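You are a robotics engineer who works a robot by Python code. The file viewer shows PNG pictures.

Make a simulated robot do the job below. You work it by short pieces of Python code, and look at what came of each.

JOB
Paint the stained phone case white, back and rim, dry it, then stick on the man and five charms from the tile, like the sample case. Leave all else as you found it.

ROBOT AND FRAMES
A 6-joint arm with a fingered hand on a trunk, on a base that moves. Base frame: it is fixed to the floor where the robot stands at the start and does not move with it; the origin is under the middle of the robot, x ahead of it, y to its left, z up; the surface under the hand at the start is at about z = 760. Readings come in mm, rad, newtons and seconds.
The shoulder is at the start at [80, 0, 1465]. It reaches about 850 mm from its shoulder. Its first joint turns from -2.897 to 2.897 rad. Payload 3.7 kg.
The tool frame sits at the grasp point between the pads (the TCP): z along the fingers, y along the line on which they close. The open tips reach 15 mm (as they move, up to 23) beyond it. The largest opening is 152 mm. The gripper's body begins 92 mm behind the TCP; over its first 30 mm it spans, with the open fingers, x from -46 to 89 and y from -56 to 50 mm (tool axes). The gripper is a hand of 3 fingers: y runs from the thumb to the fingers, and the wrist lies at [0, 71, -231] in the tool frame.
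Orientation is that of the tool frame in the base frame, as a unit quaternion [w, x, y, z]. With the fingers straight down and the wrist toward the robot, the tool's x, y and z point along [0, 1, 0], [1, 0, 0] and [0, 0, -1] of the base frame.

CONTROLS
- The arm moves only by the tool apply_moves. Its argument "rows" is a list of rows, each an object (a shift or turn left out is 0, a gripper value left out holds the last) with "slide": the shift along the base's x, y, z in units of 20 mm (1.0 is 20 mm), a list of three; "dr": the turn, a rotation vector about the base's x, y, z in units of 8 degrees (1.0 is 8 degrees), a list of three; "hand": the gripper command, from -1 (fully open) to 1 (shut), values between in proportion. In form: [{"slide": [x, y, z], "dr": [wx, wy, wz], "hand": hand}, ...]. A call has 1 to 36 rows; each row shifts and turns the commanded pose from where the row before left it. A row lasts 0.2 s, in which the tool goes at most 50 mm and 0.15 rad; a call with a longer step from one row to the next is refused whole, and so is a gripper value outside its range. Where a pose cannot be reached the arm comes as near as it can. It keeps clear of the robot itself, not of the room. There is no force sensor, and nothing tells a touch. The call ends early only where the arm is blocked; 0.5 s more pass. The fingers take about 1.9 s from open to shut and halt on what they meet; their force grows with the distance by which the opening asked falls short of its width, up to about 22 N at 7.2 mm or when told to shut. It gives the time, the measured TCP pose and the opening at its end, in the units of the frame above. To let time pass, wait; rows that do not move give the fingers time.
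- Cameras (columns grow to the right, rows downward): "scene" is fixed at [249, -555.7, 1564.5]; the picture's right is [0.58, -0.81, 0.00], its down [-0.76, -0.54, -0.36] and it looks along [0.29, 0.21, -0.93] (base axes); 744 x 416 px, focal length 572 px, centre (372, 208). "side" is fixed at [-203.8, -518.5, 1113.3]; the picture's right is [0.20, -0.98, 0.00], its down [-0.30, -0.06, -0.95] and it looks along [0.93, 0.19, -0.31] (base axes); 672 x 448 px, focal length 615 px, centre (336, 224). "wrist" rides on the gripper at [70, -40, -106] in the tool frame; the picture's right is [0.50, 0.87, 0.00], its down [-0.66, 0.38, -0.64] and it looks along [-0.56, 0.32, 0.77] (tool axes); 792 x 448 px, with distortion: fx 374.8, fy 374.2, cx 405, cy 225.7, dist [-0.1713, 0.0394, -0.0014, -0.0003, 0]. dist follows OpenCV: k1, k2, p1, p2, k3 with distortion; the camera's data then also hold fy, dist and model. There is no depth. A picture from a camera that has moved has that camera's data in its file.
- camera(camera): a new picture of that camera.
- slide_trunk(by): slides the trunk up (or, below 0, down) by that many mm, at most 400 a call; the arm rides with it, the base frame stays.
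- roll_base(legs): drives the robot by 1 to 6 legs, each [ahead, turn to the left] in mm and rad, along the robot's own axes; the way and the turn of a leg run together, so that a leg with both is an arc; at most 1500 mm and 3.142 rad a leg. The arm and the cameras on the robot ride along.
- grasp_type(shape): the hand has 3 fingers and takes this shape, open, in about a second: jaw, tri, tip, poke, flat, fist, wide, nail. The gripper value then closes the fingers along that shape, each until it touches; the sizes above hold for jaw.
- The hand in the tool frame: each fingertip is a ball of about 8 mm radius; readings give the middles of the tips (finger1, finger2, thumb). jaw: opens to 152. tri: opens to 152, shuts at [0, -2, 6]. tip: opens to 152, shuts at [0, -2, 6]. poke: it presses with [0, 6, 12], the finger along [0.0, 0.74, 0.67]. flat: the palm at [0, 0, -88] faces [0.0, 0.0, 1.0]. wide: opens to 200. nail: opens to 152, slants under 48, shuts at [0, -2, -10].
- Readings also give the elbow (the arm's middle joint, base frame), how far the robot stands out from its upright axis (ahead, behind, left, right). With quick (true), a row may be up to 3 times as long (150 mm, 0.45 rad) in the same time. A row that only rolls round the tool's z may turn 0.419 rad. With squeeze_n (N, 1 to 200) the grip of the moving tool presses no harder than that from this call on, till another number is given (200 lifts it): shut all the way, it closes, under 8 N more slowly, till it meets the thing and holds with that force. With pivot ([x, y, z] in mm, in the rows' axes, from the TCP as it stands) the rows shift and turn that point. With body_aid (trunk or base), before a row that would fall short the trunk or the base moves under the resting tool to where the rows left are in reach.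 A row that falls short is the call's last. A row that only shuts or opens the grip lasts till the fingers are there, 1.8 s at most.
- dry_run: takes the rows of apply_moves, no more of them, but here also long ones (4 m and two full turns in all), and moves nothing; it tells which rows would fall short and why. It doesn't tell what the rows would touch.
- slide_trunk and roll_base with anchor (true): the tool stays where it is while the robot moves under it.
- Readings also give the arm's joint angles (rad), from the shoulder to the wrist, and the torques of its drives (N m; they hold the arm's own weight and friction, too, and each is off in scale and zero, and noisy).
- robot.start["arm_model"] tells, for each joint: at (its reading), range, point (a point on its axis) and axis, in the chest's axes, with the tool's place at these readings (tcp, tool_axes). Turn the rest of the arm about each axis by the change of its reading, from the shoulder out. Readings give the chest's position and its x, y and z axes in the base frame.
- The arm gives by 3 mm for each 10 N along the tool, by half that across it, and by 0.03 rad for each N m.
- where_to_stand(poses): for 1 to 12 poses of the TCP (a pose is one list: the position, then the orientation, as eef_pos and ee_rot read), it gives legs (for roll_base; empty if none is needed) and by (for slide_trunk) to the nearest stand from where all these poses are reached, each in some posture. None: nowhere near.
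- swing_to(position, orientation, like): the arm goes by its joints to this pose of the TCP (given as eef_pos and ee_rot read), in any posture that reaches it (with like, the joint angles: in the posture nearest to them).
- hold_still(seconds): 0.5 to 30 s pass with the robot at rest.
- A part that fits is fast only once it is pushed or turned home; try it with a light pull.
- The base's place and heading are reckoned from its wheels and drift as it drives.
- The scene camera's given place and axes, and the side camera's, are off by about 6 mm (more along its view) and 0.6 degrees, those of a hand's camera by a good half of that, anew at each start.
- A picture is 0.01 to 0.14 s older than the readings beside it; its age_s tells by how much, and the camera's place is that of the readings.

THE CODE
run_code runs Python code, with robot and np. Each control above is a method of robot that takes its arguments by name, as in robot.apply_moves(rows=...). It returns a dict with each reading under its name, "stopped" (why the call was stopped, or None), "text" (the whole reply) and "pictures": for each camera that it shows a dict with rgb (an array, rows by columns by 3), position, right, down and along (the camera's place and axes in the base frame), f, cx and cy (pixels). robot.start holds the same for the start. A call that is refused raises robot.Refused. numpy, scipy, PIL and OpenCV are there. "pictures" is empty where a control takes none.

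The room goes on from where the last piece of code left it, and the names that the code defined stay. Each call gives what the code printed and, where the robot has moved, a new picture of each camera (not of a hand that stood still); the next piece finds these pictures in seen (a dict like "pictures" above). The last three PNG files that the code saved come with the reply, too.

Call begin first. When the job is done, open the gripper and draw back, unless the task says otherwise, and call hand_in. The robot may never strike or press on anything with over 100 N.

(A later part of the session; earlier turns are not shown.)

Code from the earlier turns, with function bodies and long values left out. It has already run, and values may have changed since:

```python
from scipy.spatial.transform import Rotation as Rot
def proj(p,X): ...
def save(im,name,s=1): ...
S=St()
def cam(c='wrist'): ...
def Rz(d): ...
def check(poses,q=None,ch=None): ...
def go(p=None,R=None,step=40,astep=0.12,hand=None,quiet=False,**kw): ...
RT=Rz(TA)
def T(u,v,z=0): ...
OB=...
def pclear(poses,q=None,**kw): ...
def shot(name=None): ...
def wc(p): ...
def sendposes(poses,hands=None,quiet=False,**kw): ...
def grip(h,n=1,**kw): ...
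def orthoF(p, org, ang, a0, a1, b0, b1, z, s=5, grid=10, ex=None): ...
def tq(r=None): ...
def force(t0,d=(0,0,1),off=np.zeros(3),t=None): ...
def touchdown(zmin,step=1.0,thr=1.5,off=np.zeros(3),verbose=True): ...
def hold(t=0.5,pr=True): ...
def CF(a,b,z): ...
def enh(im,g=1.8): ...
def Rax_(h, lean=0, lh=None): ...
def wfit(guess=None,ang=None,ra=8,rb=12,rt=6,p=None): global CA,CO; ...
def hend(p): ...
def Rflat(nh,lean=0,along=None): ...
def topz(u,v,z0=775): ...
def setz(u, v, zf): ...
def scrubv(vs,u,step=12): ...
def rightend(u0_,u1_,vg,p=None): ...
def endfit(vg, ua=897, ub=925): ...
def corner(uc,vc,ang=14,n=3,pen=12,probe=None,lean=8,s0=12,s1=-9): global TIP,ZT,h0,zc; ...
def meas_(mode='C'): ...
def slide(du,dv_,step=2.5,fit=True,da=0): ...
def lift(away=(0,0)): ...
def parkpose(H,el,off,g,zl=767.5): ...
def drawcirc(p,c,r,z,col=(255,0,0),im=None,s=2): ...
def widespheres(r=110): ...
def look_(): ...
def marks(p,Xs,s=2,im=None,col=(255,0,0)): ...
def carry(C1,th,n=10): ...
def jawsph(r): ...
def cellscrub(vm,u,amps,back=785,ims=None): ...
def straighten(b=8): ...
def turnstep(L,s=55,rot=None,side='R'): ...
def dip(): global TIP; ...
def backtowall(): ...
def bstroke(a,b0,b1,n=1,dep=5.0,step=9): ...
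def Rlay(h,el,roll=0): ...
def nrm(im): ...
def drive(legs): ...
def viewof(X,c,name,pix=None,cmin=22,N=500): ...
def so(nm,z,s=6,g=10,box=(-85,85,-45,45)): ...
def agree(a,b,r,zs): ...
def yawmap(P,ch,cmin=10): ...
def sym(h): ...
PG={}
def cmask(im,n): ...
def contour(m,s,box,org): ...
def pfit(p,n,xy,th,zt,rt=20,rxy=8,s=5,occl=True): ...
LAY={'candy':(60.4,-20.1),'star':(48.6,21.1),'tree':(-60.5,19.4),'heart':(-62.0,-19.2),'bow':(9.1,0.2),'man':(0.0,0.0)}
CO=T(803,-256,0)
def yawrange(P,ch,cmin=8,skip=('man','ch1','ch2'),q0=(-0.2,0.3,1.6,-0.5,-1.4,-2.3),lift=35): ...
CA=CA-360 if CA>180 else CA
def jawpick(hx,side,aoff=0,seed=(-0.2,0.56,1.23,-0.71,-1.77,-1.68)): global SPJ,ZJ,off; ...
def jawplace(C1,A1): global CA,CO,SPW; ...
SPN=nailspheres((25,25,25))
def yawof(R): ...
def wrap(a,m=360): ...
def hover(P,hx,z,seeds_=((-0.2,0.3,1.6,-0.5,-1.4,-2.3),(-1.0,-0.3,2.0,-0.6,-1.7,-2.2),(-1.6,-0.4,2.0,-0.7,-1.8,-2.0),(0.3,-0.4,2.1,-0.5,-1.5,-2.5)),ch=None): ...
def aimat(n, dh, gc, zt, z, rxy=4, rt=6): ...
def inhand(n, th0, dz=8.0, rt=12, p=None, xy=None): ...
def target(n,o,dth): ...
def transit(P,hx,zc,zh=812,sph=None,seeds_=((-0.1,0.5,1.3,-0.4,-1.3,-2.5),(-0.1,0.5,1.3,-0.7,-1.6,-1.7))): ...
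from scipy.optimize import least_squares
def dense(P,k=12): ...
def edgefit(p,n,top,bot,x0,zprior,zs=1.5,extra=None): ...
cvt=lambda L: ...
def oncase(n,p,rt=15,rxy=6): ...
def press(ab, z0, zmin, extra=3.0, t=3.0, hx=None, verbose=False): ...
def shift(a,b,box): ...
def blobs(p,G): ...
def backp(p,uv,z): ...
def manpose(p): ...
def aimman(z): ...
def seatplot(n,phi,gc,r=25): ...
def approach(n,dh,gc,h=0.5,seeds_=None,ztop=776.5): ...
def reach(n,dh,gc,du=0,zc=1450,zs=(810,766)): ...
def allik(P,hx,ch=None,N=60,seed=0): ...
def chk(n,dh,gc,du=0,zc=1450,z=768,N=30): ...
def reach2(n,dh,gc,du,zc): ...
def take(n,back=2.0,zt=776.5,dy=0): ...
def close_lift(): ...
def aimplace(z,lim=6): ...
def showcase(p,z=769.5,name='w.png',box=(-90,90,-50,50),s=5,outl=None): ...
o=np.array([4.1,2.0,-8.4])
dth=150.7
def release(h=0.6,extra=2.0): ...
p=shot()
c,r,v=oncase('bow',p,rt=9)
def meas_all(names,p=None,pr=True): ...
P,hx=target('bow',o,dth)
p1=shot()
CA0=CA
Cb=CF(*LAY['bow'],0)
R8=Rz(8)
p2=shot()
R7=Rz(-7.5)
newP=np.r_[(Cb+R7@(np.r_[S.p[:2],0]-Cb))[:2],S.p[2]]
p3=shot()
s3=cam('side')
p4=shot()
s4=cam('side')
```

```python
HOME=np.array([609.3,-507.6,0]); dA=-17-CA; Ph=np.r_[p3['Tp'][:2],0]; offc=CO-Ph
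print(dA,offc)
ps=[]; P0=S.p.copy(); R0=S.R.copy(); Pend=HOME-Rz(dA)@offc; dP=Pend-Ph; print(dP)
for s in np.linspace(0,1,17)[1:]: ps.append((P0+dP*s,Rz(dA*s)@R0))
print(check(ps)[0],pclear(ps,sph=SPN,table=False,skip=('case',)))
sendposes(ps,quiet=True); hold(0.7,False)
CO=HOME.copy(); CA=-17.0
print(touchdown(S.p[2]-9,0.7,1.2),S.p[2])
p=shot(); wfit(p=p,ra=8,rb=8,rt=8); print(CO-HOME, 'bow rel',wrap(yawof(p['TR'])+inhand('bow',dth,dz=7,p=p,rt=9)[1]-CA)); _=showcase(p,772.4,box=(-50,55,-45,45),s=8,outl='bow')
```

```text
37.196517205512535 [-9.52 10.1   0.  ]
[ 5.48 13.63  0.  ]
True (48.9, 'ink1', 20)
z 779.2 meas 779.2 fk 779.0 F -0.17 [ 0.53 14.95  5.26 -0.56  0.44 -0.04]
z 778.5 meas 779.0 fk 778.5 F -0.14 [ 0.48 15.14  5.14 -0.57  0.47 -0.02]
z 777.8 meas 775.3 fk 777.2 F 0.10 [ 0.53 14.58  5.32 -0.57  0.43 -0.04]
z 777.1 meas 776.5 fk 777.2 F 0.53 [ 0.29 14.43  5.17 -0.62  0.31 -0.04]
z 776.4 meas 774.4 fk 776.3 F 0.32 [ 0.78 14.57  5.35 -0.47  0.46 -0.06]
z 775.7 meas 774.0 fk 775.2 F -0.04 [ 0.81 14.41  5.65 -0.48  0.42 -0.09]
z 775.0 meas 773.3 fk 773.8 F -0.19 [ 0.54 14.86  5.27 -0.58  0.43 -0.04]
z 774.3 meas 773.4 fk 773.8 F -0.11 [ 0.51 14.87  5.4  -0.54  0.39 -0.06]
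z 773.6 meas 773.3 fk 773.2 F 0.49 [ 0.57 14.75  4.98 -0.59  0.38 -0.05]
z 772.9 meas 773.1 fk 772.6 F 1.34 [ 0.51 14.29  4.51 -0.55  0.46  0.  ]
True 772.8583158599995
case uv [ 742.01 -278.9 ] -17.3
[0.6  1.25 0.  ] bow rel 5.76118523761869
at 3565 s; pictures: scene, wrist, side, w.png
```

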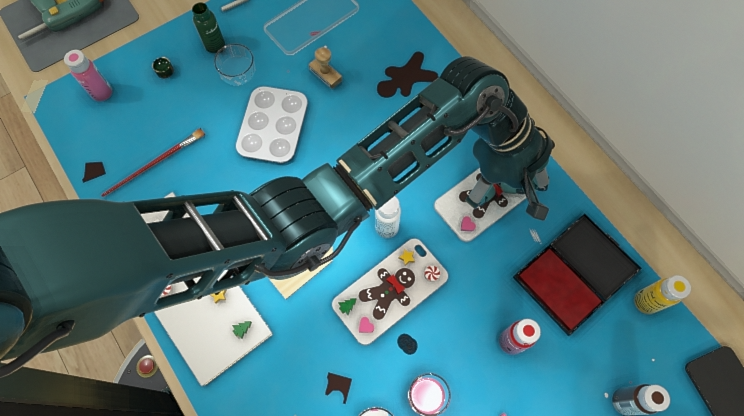

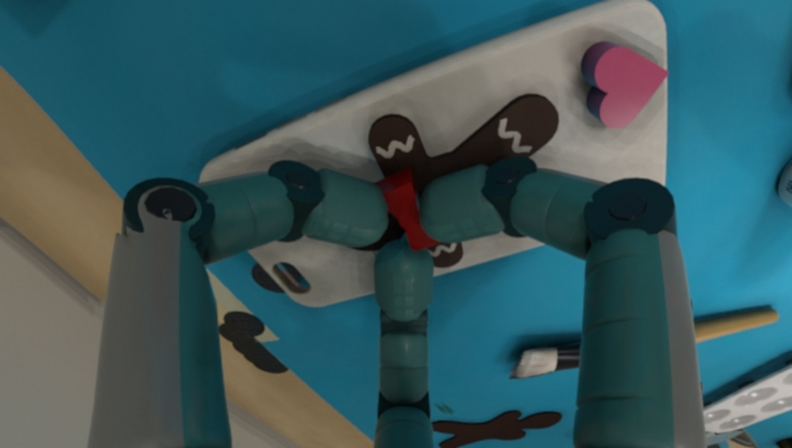

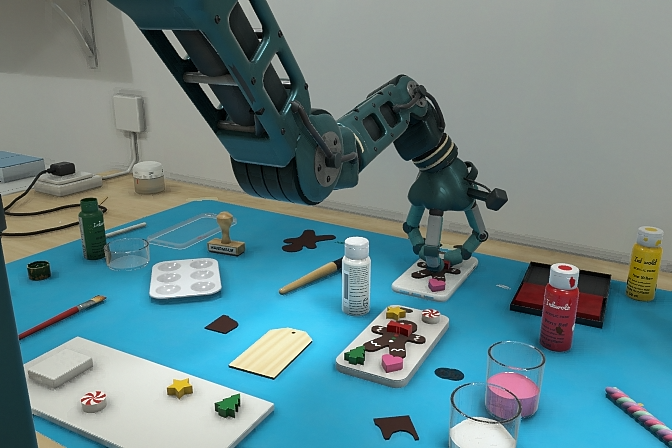

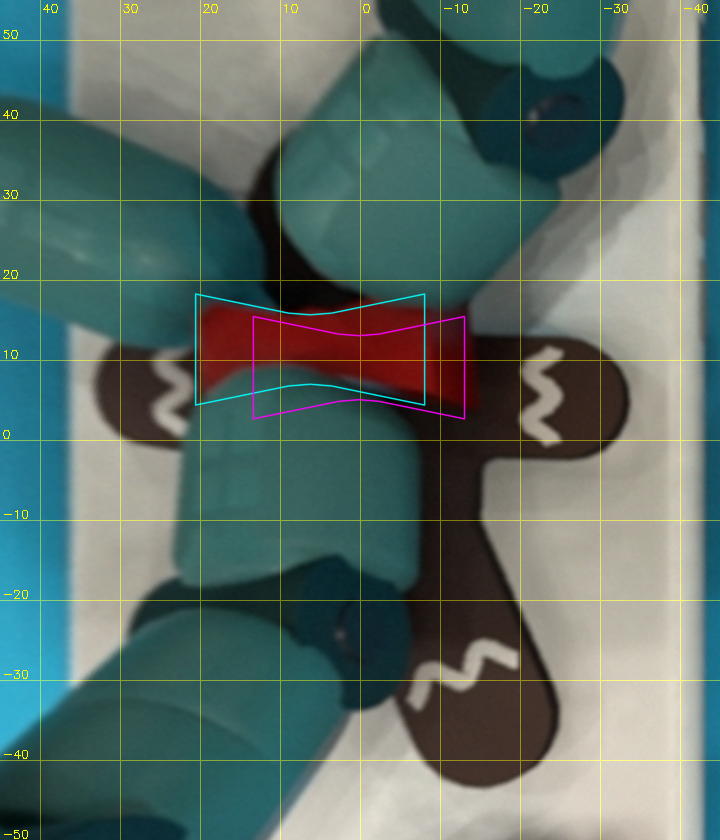

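```python
OB['case']=(CO[0],CO[1],85,782)
Pg=(S.p.copy(),S.R.copy())
go(S.p+[0,0,0.7],quiet=True); grip(0.55,n=2); hold(0.5,False); go(S.p+[0,0,14],step=4,quiet=True); go(S.p+[0,0,8],step=8,quiet=True); grip(0.42); hold(0.5,False)
m,p=meas_all(['bow','man','heart']); _=showcase(p,772.4,box=(-50,55,-45,45),s=8,outl='bow')
```

```text
0.55 gap 33.9 [[21.7, 13.4, -9.8], [-21.3, 12.4, -10.5], [-0.1, -26.1, -9.3]] [623.2, -509.1, 773.0]
0.42 gap 46.0 [[26.5, 14.8, -10.2], [-26.1, 15.1, -10.8], [0.1, -29.7, -9.7]] [624.0, -509.4, 792.7]
case uv [ 742.54 -279.9 ] -17.1
bow at [ 8.9 -0.3] want (9.1, 0.2) rot 7.0 0.84
man at [0.3 0.7] want (0.0, 0.0) rot -2.1 0.75
heart at [-64.2 -19.2] want (-62.0, -19.2) rot 0.3 0.84
at 3570 s; pictures: scene, wrist, side, w.png
```

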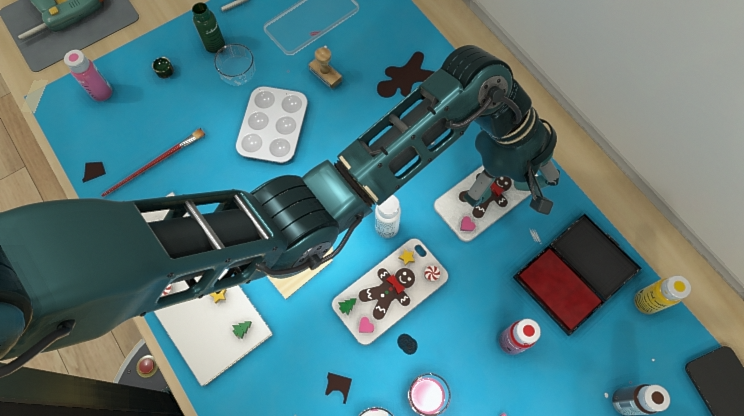

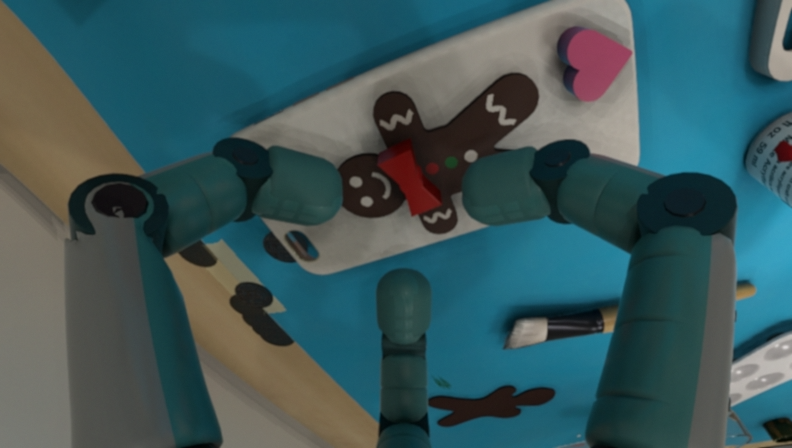

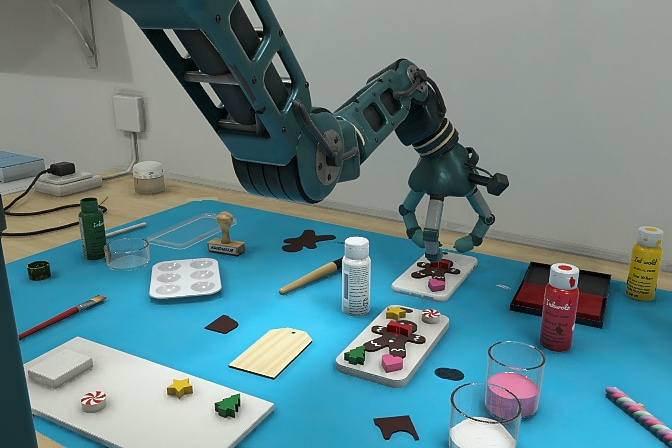

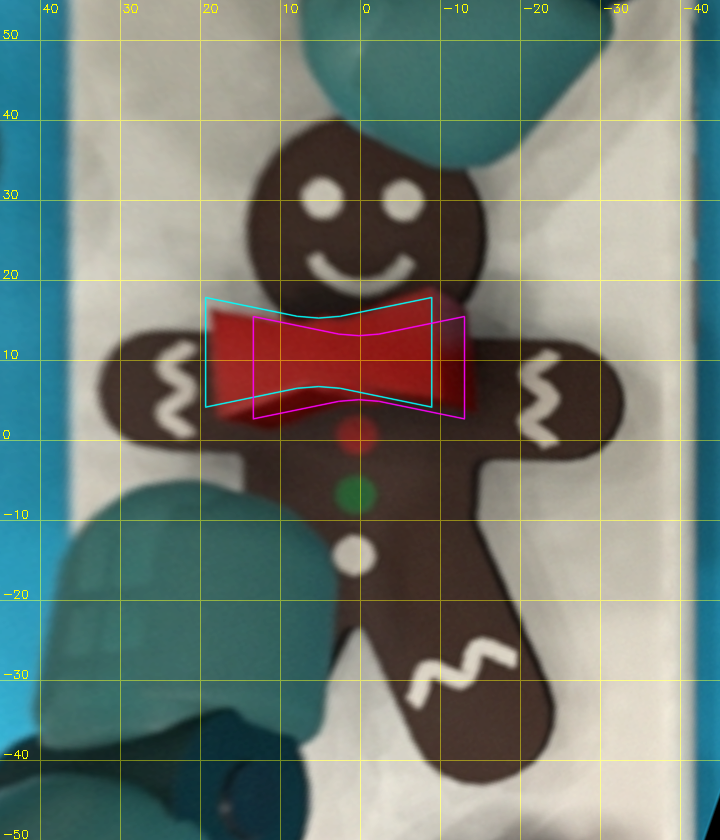

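```python
grip(0.5); go(np.r_[Pg[0][:2],785],Pg[1],step=6,quiet=True); go(Pg[0]+[0,0,0.7],step=3,quiet=True); hold(0.5,False); T0=tq()
grip(1.0,squeeze_n=5); hold(1.0); p=shot(); wfit(p=p); print('F',force(T0))
go(S.p-[0,0,2.0],step=1,quiet=True); hold(0.5,False); print('F',force(T0))
Cb=CF(*LAY['bow'],0); y0=yawof(shot()['TR']); CA0=CA
def twist(a):
    R=Rz(a); go(np.r_[(Cb+R@(np.r_[S.p[:2],0]-Cb))[:2],S.p[2]],R@S.R,astep=0.025,quiet=True); hold(0.5,False)
    p=shot(); wfit(p=p,ra=4,rb=4,rt=6); c,r,v=oncase('man',p,rt=6); print('hand',round(wrap(yawof(p['TR'])-y0),1),'case',round(CA-CA0,1),'F',round(force(T0),1)); return p
p=twist(-3.5); _=showcase(p,772.4,box=(-50,55,-45,45),s=8,outl='bow')
```

```text
0.5 gap 38.9 [[23.2, 14.0, -10.1], [-24.5, 14.2, -10.1], [-0.1, -26.8, -10.2]] [623.9, -509.4, 792.7]
1.0 gap 5.8 [[14.5, 9.1, -9.2], [-13.3, 7.1, -10.4], [0.6, -7.7, -9.1]] [623.9, -510.0, 773.0]
hold 3575.5 6.0 [[14.5, 9.1, -9.2], [-10.6, 5.7, -9.9], [0.2, -7.4, -9.8]] [623.8, -509.9, 772.7] [0.5, 14.77, -0.05, 5.4, -0.54, 0.37, -0.07]
case uv [ 741.16 -281.9 ] -22.3
F -0.37409877997676644
F 2.3336427368875214
case uv [ 741.87 -281.83] -22.6
man at [0.1 1.5] want (0.0, 0.0) rot -1.6 0.66
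hand -3.3 case -0.3 F 1.6
at 3578 s; pictures: scene, wrist, side, w.png
```

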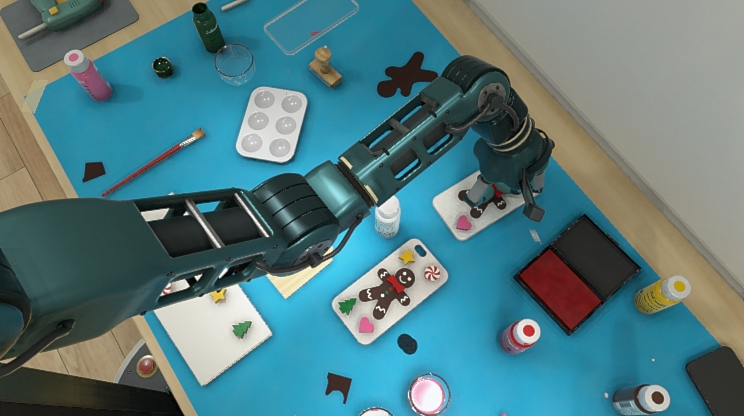

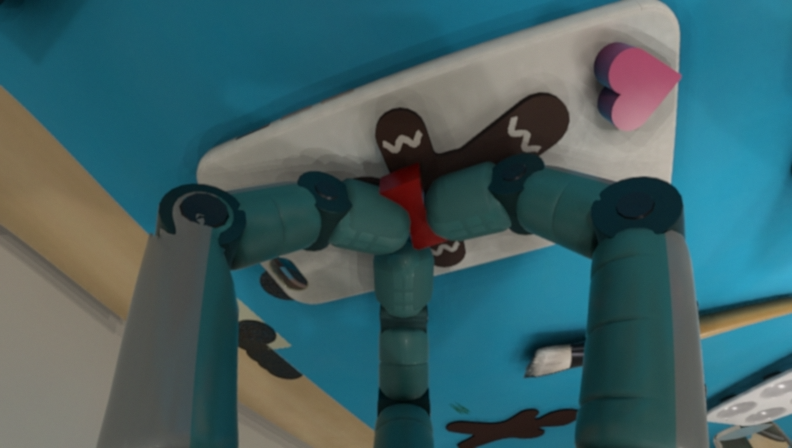

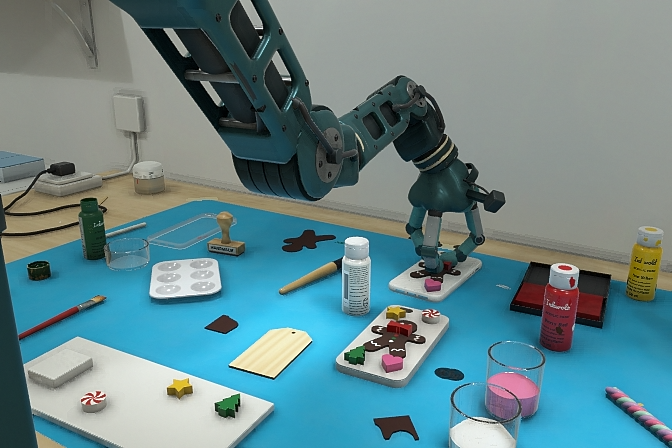

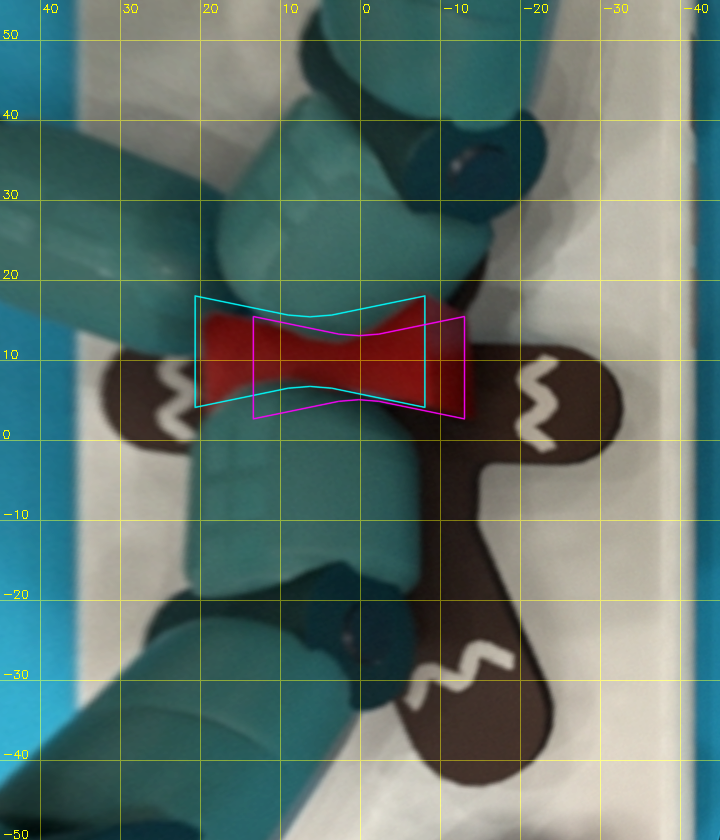

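```python
p=twist(-4.0); print(oncase('bow',p,rt=9)[:2]); _=showcase(p,772.4,box=(-50,55,-45,45),s=8,outl='bow')
```

```text
case uv [ 739.9  -280.49] -24.2
man at [0.4 1.2] want (0.0, 0.0) rot -1.0 0.7
hand -6.9 case -1.9 F 2.4
bow at [ 8.8 -0.7] want (9.1, 0.2) rot 3.2 0.81
(array([ 8.84, -0.68]), np.float64(3.1805224030332226))
at 3580 s; pictures: scene, wrist, side, w.png
```

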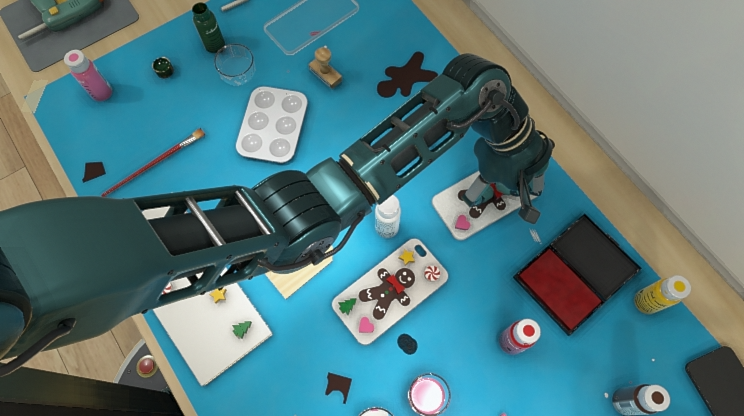

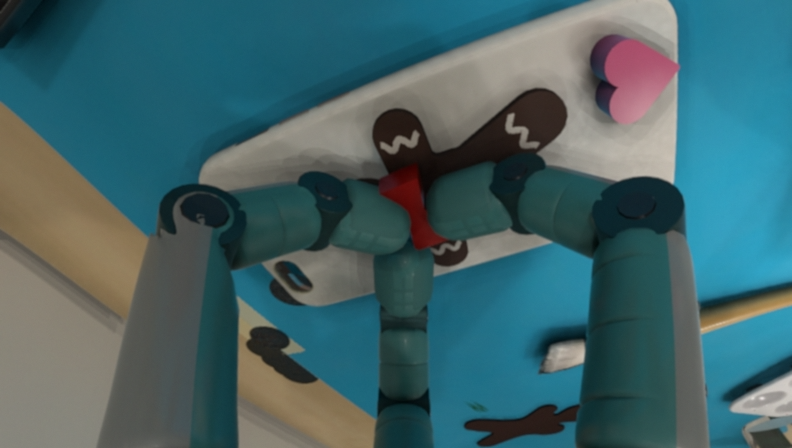

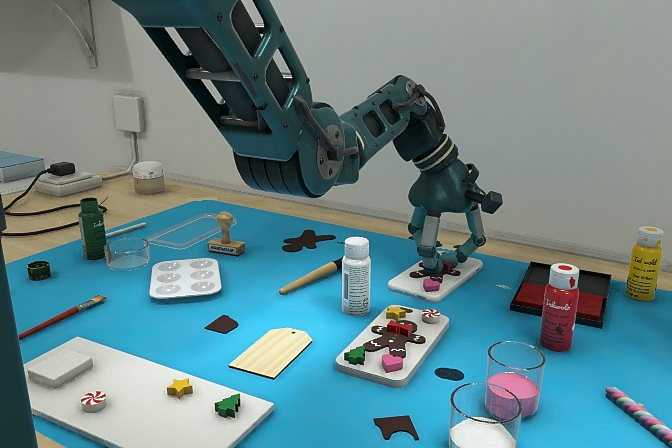

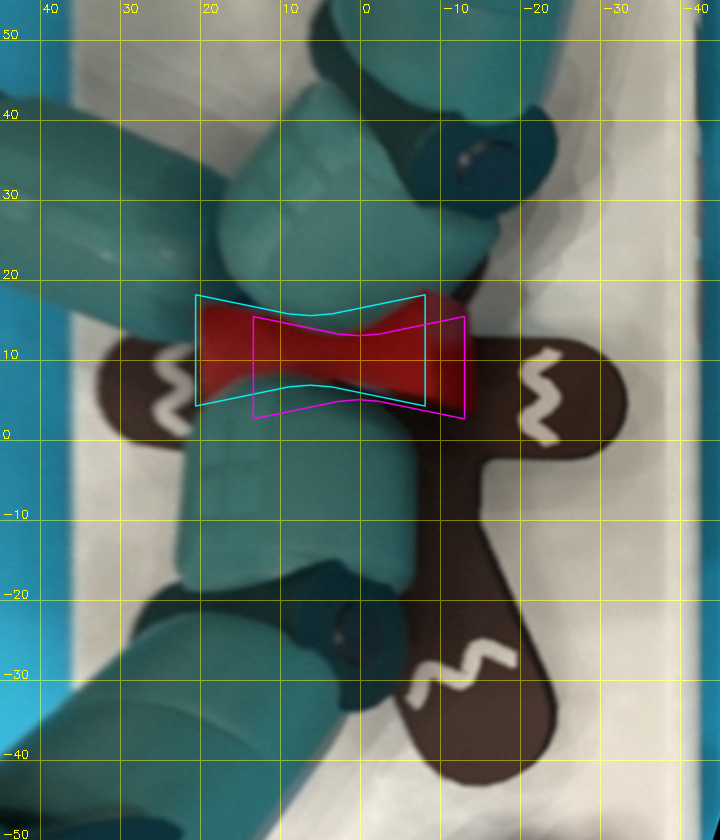

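```python
ims=[]
for q_,(u_,v_,a_) in ((p1,(742.75,-287.21,-48.6)),(p2,(744.2,-286.5,-47.6)),(p3,(742.52,-286.22,-54.2)),(p,(*(CO@RT)[:2],CA))):
    ims.append(enh(orthoF(wc(q_),T(u_,v_,0),a_,-12,28,-36,36,772.4,9,5),2.0))
save(np.vstack([np.hstack(ims[:2]),np.hstack(ims[2:])]),'w.png')
save(np.hstack([enh(q_['rgb'][150:270,360:460],1.9) for q_ in (p1,p2,p3,p)]),'w2.png',3.5)
```

```text
at 3580 s; pictures: w.png, w2.png
```

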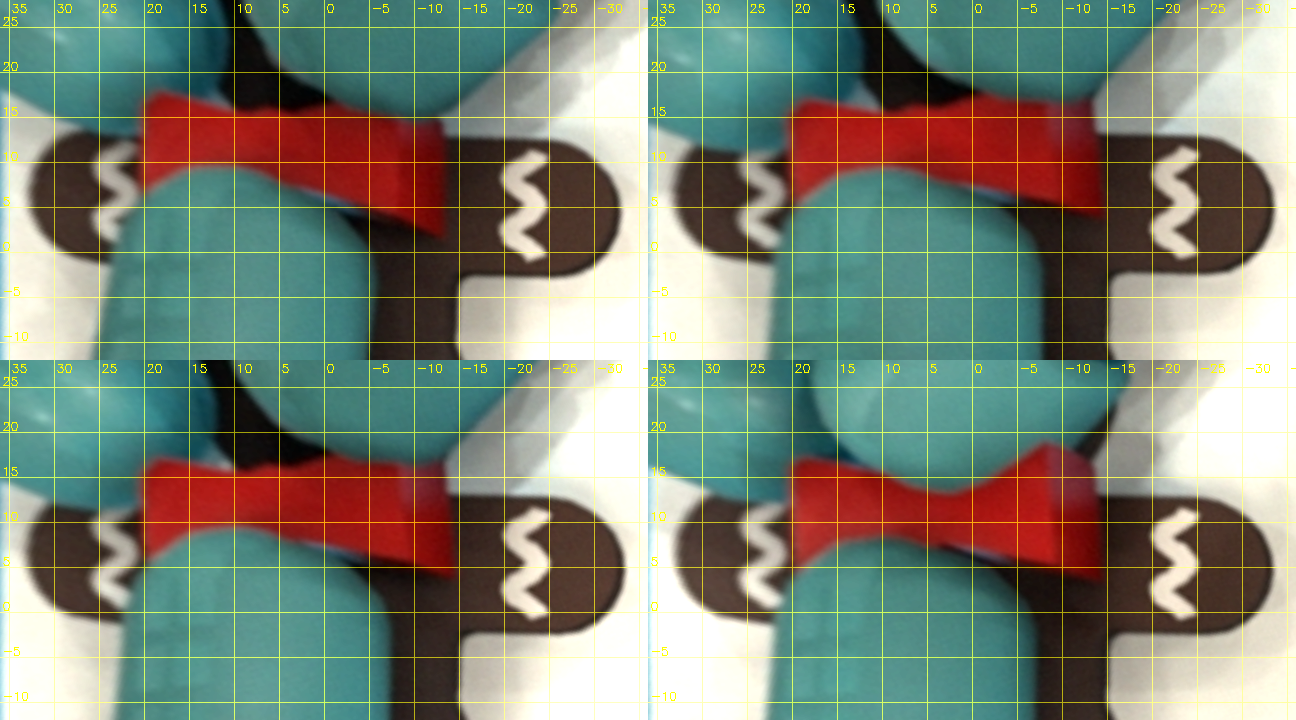

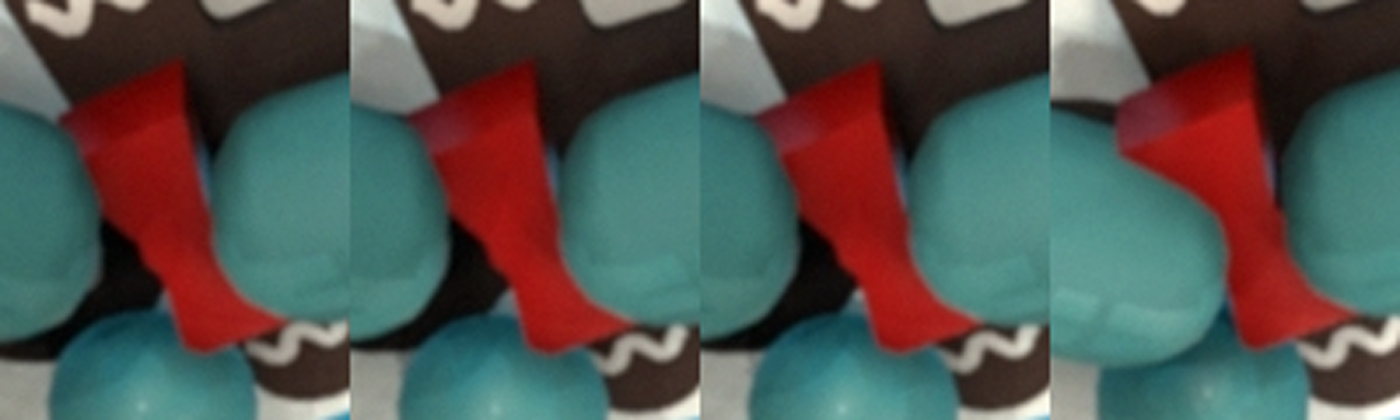

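```python
def relift(C1,A1,h=7.0):
    # case hangs on the gripped piece: lift, bring to C1/A1, set down
    global CO,CA
    pa=shot(); wfit(p=pa); s0=cam('side'); Ph=np.r_[pa['Tp'][:2],0]; offc=CO-Ph; dA=A1-CA
    go(S.p+[0,0,h],step=1.5,quiet=True); hold(0.6,False); pb=shot(); s1=cam('side')
    save(np.vstack([s_['rgb'][225:315,370:510] for s_ in (s0,s1)]),'w2.png',5); save(enh(np.vstack([pa['rgb'],pb['rgb']]),1.5),'w.png',1.1)
    return pa,pb,(C1-Rz(dA)@offc)-Ph,dA
pa,pb,dP,dA=relift(HOME,-17); print(dP,dA)
```

```text
case uv [ 739.89 -280.52] -24.2
[2.23 1.6  0.  ] 7.168627773702401
at 3582 s; pictures: scene, wrist, side, w2.png, w.png
```

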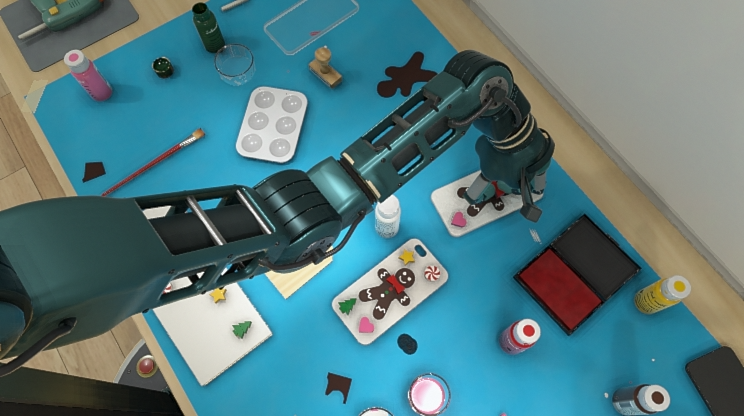

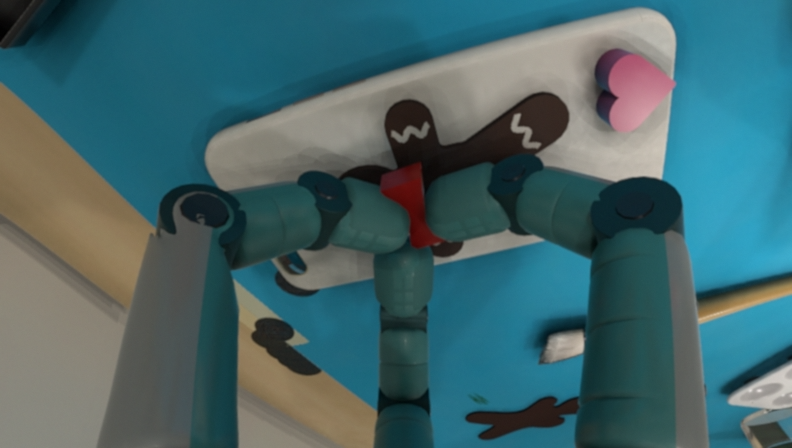

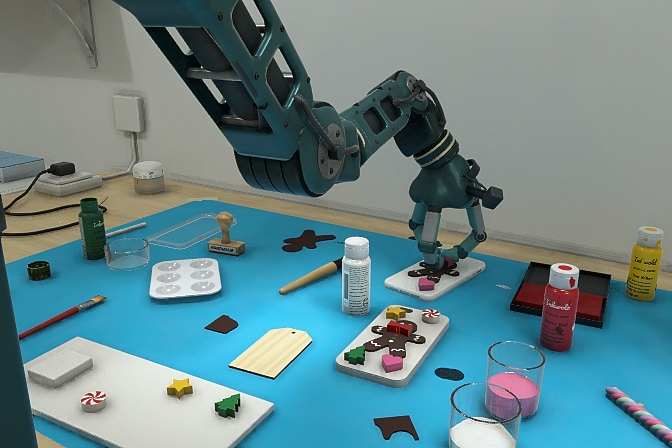

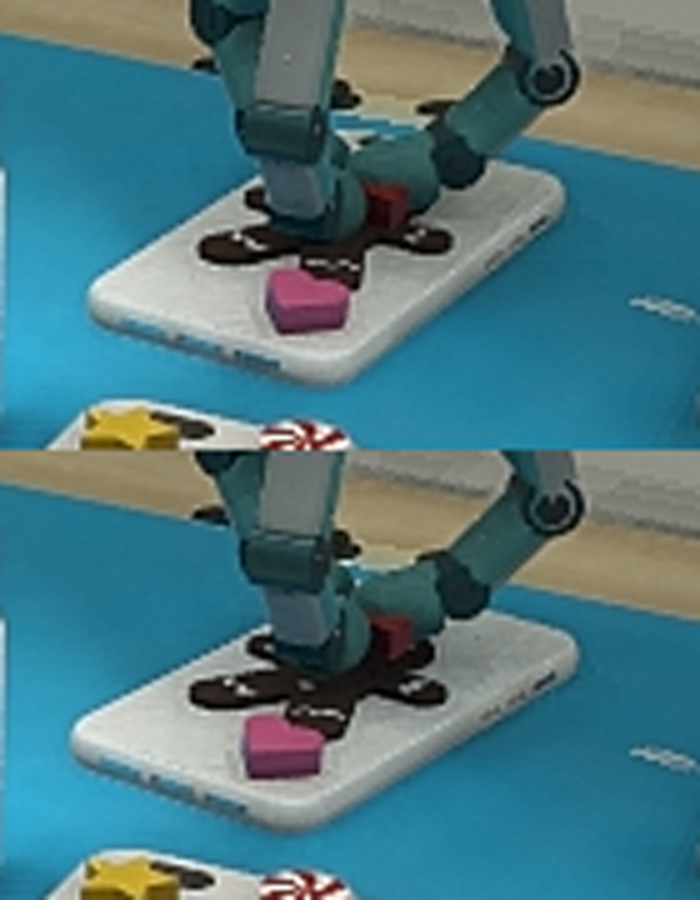

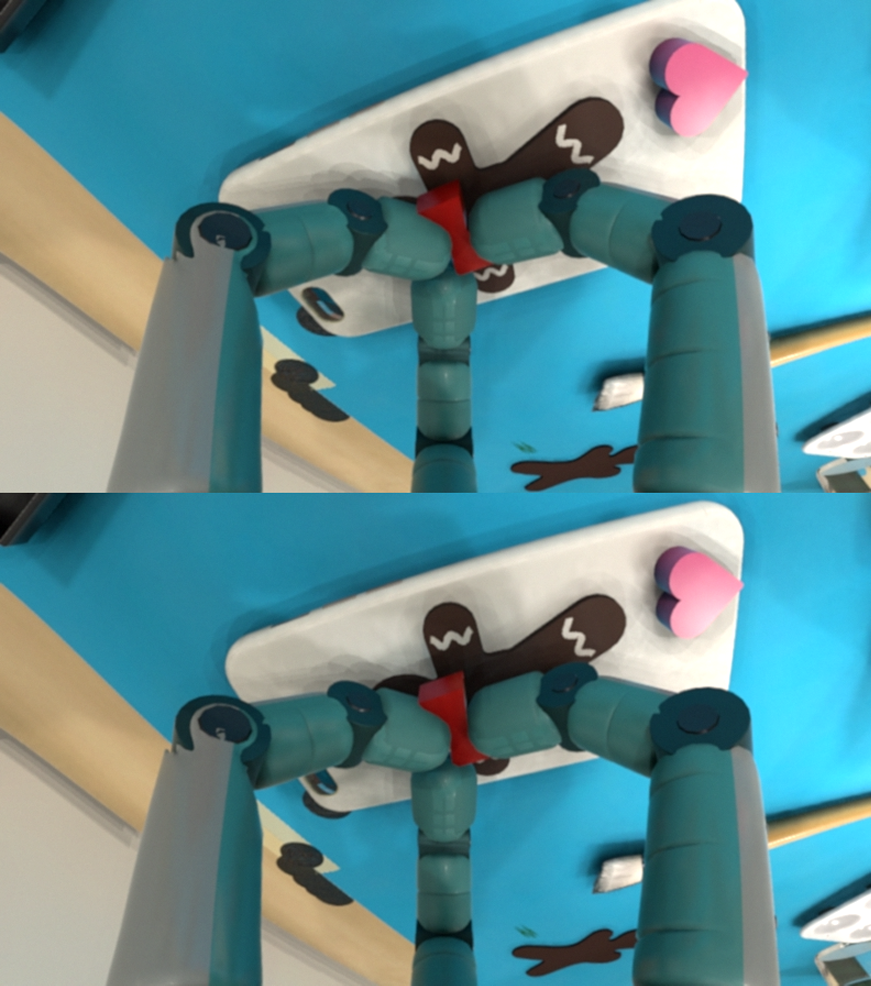

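```python
print(pa['Tp'],pb['Tp'],S.last['fingertips'],tq())
save(np.hstack([enh(q_['rgb'][90:280,330:490],1.9) for q_ in (pa,pb)]),'w.png',4.2)
sd=np.mean([cam('side')['rgb'].astype(float) for i in range(4)],0).astype(np.uint8); save(enh(sd[235:305,380:495],1.3),'w2.png',10)
```

```text
[ 623.35 -510.53  771.32] [ 624.55 -511.63  777.73] [[14.8, 8.5, -9.8], [-10.6, 5.7, -9.9], [0.5, -6.7, -9.9]] [ 0.51 14.94  5.17 -0.57  0.33 -0.07]
at 3582 s; pictures: w.png, w2.png
```

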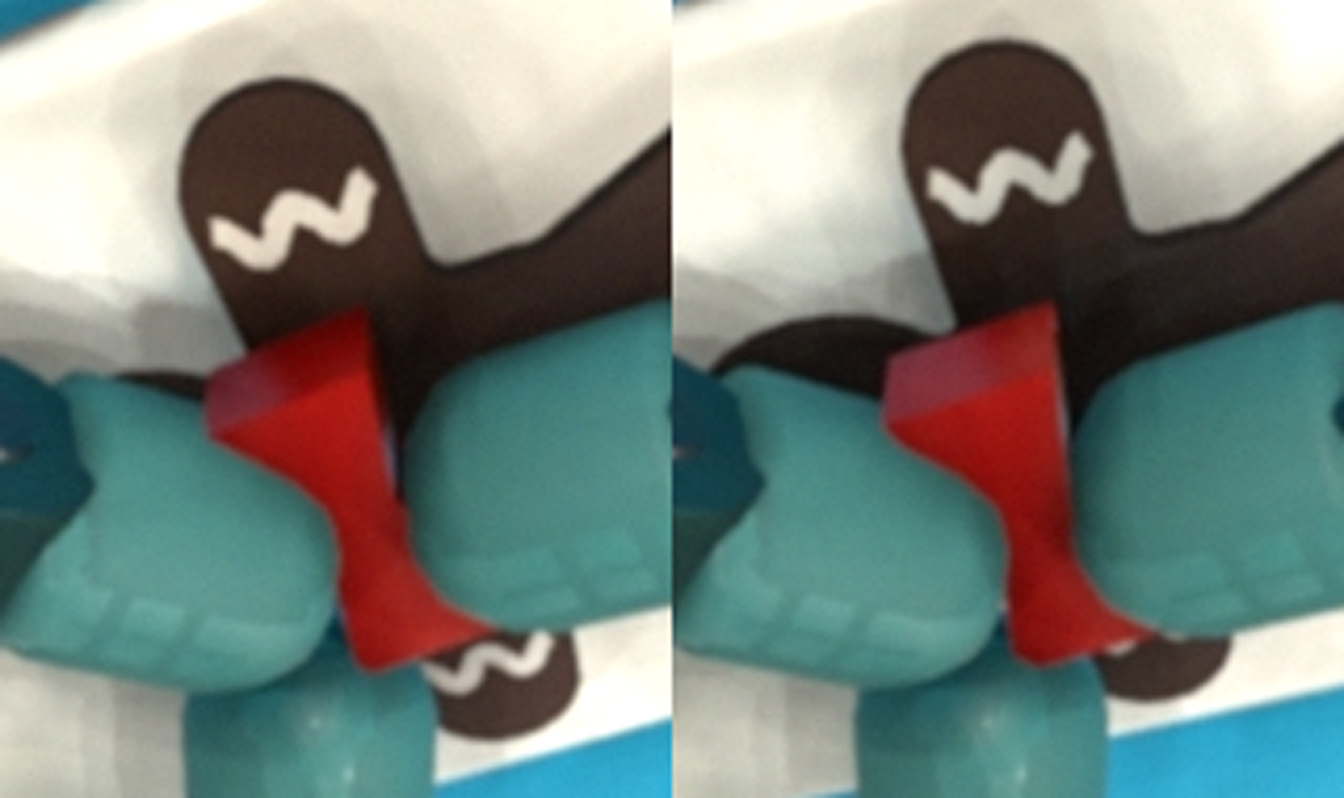

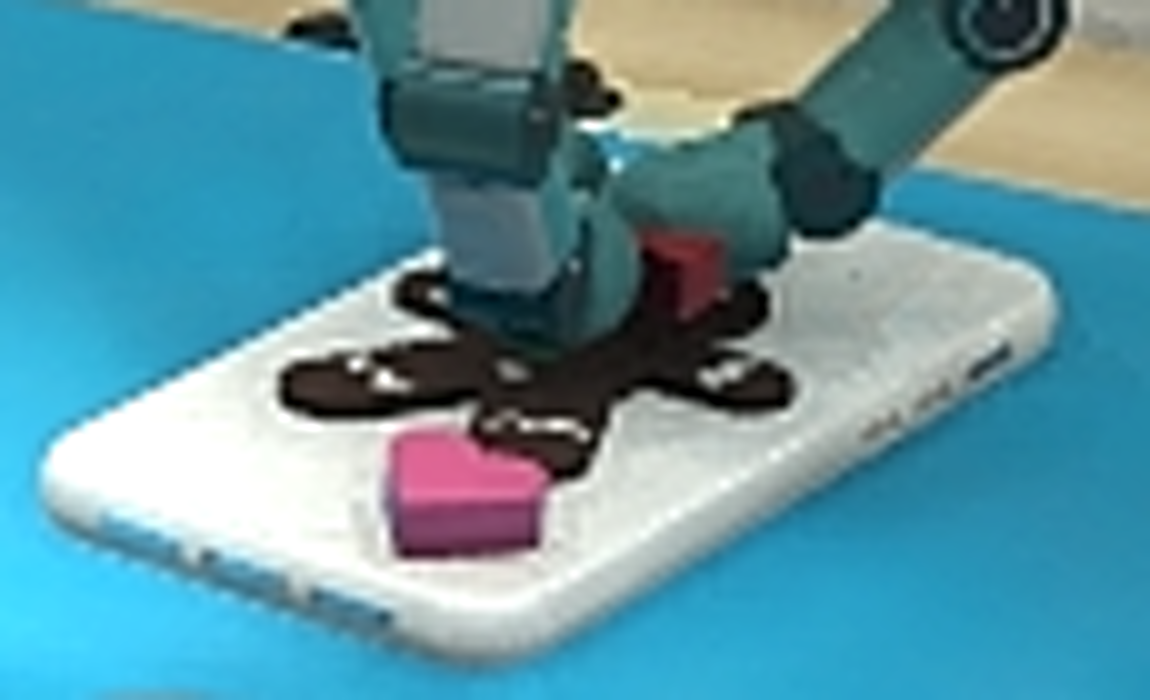

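```python
print(PG['bow'].round(1).tolist())
def pnp(p,XM,uv,o0,d0,zs=2.0,ts=4.0):
    pw=wc(p); R0=Rz(yawof(p['TR'])+d0); t0=p['Tp']+p['TR']@np.array(o0,float); XM=np.array(XM,float)
    def pose(x): return Rot.from_rotvec(np.radians(x[3:])).as_matrix()@R0,t0+x[:3]
    def res(x):
        R,t=pose(x); return np.r_[(proj(pw,XM@R.T+t)-uv).ravel()/0.7,x[2]/zs,x[3:5]/ts]
    s=least_squares(res,np.zeros(6)); R,t=pose(s.x); print('res',s.fun.round(1),'tilt',s.x[3:5].round(1))
    return p['TR'].T@(t-p['Tp']),wrap(yawof(R)-yawof(p['TR'])),R,t
uv=np.array([(885,427),(1058,370),(1020,668),(888,357),(1053,302)],float); uv=(uv-[672,0]+.5)/4.2-.5+[330,90]
o3,d3,R,t=pnp(pb,[(6.4,-13.2,0),(-6.4,-13.2,0),(6.4,13.2,0),(6.4,-13.2,-8),(-6.4,-13.2,-8)],uv,(5,3,-8),148); print(o3,d3)
p=shot(); wfit(p=p,ra=6,rb=6,rt=8); oncase('man',p,rt=6); oncase('heart',p,rt=6); print(inhand('bow',d3,dz=-o3[2],p=p,rt=9,xy=o3[:2])[:3])
```

```text
[[4.0, 0.0], [4.2, 2.5], [6.4, 13.2], [-6.4, 13.2], [-4.2, 2.5], [-4.0, 0.0], [-4.0, -0.0], [-4.2, -2.5], [-6.4, -13.2], [6.4, -13.2], [4.2, -2.5], [4.0, -0.0]]
res [-0.1 -0.4  0.  -0.3 -0.1 -0.3  0.2  0.6 -0.1  0.5  1.3 -0.7  0.4] tilt [-3.   1.6]
[  9.11   0.28 -10.49] 141.5853588917072
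case uv [ 740.53 -279.51] -29.7
man at [0.4 1.4] want (0.0, 0.0) rot -0.8 0.59
heart at [-64.4 -20.2] want (-62.0, -19.2) rot 2.6 0.58
(array([  9.35,  -0.1 , -10.49]), np.float64(142.33697518841575), 0.82)
at 3582 s; pictures: none, as the robot has not moved
```

```python
n='bow'; o=np.array([8.0,1.0,-9.0]); dth=142.7
aimplace(777.5,lim=7); aimplace(776)
print(touchdown(S.p[2]-8,0.7,1.5),S.p[2])
p=shot(); wfit(p=p,ra=4,rb=4,rt=3); P,hx=target(n,o,dth); print(Rz(CA).T@(p['Tp']-P),wrap(hx-yawof(p['TR'])))
_=showcase(p,772.4,box=(-30,45,-45,45),s=11,outl='bow')
```

```text
case uv [ 740.54 -279.49] -29.7
err [-0.17  0.94] -5.4 z 777.7
case uv [ 741.34 -280.23] -29.7
err [ 0.47 -0.41] 0.1 z 777.5
z 776.2 meas 773.3 fk 774.6 F -0.29 [ 0.51 15.35  5.34 -0.6   0.25 -0.06]
z 775.5 meas 773.5 fk 775.2 F 0.33 [ 0.54 14.96  5.19 -0.58  0.27 -0.07]
z 774.8 meas 773.3 fk 773.9 F -0.18 [ 0.55 15.15  5.38 -0.59  0.27 -0.06]
z 774.1 meas 772.2 fk 772.8 F 0.14 [ 0.55 15.11  5.25 -0.58  0.26 -0.07]
z 773.4 meas 771.6 fk 772.8 F 0.24 [ 0.46 15.14  5.05 -0.58  0.28 -0.04]
z 772.7 meas 770.8 fk 772.4 F 1.26 [ 0.39 14.78  4.77 -0.52  0.15 -0.09]
z 772.0 meas 770.8 fk 772.4 F 0.83 [ 0.43 14.64  5.04 -0.54  0.2  -0.06]
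z 771.3 meas 770.6 fk 772.1 F 2.45 [ 0.49 13.89  4.52 -0.42  0.19 -0.07]
True 771.2594236599994
case uv [ 740.88 -279.64] -29.8
[ -0.9    0.04 772.18] 0.019528197799900227
at 3591 s; pictures: scene, wrist, side, w.png
```

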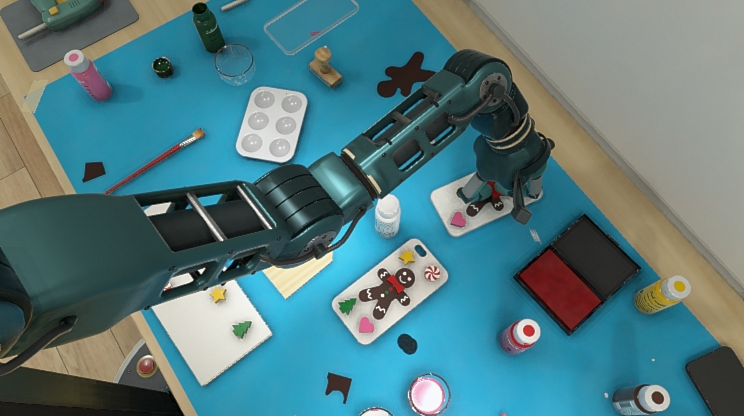

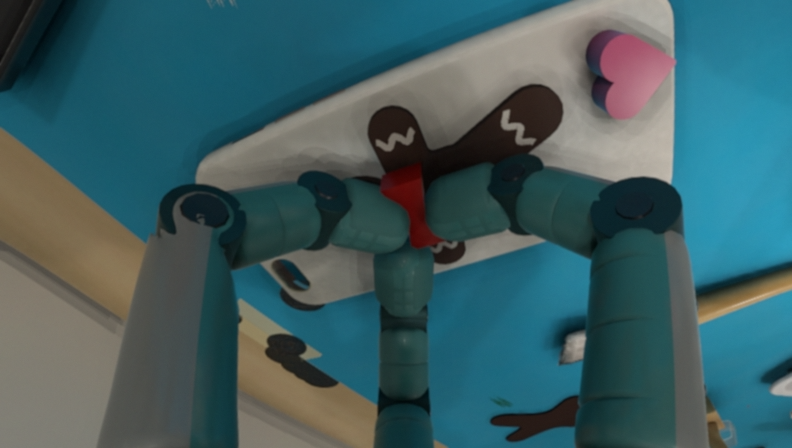

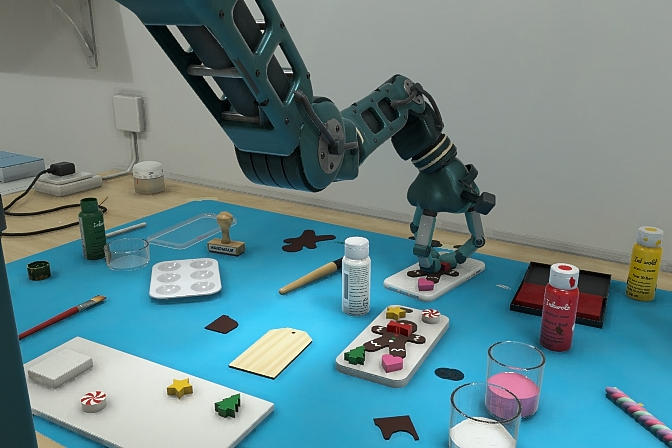

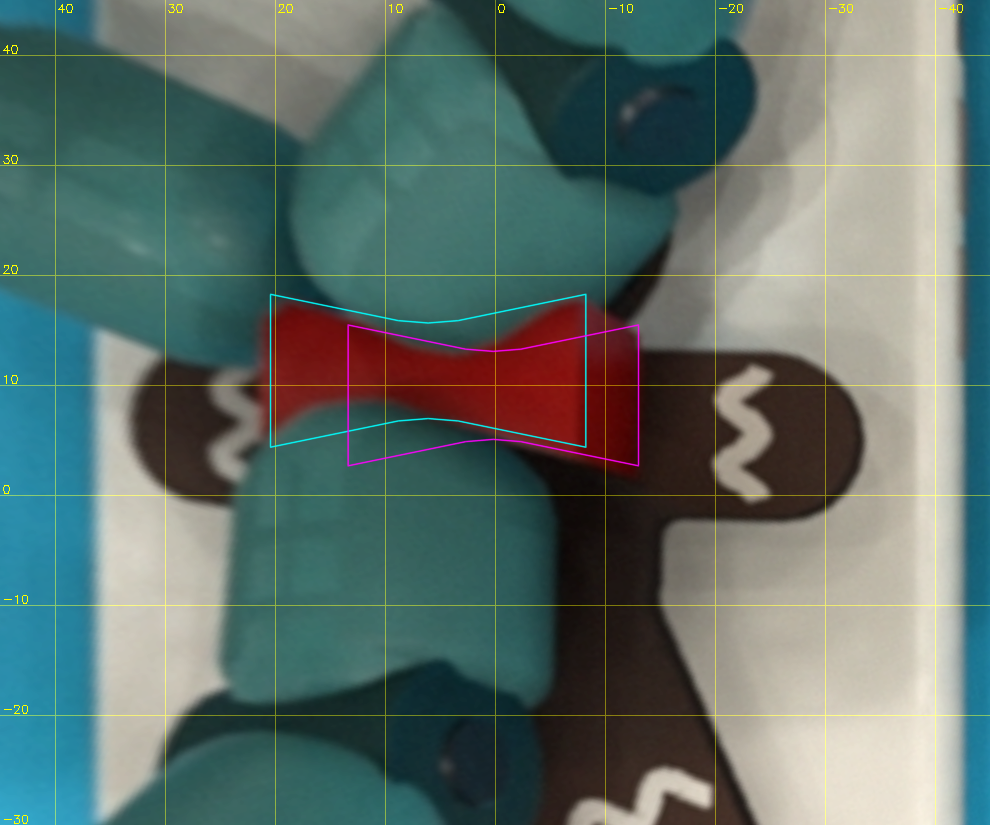

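```python
p=release(0.55,extra=0.5); c,r,v=oncase('bow',p,rt=9)
grip(1.0); hold(0.5,False)
pp=press(tuple(c),786,774,extra=6.5,t=5.0)
grip(0.42); hold(0.5,False); m,p=meas_all(['bow','man','heart'])
_=showcase(p,772.4,box=(-30,45,-45,45),s=11,outl='bow'); save(enh(pp['rgb'][100:330,270:540],1.7),'w2.png',3)
```

```text
0.55 gap 37.0 [[26.7, 15.7, -9.6], [-21.4, 13.1, -10.0], [-0.2, -24.7, -10.0]] [623.9, -510.3, 770.8]
0.42 gap 47.0 [[26.0, 15.4, -9.9], [-27.5, 15.1, -10.0], [0.3, -29.7, -9.7]] [624.0, -510.8, 793.4]
case uv [ 738.99 -280.42] -29.8
bow at [8.5 0.6] want (9.1, 0.2) rot 1.0 0.84
1.0 gap 0.1 [[6.6, 4.3, -8.2], [-6.9, 3.9, -7.3], [-0.3, -7.3, -9.7]] [624.0, -510.8, 793.4]
err [-0.74 -2.39]
touch at 780.7 cmd 773.1 F 8.9
0.42 gap 46.4 [[25.6, 14.9, -9.9], [-25.6, 15.1, -10.6], [-0.2, -30.8, -8.8]] [612.7, -511.8, 793.3]
case uv [ 740.79 -279.4 ] -29.8
bow at [8.7 0.3] want (9.1, 0.2) rot 0.8 0.84
man at [0.6 0.3] want (0.0, 0.0) rot -2.2 0.77
heart at [-63.6 -19.1] want (-62.0, -19.2) rot 2.5 0.84
at 3620 s; pictures: scene, wrist, side, w.png, w2.png
```

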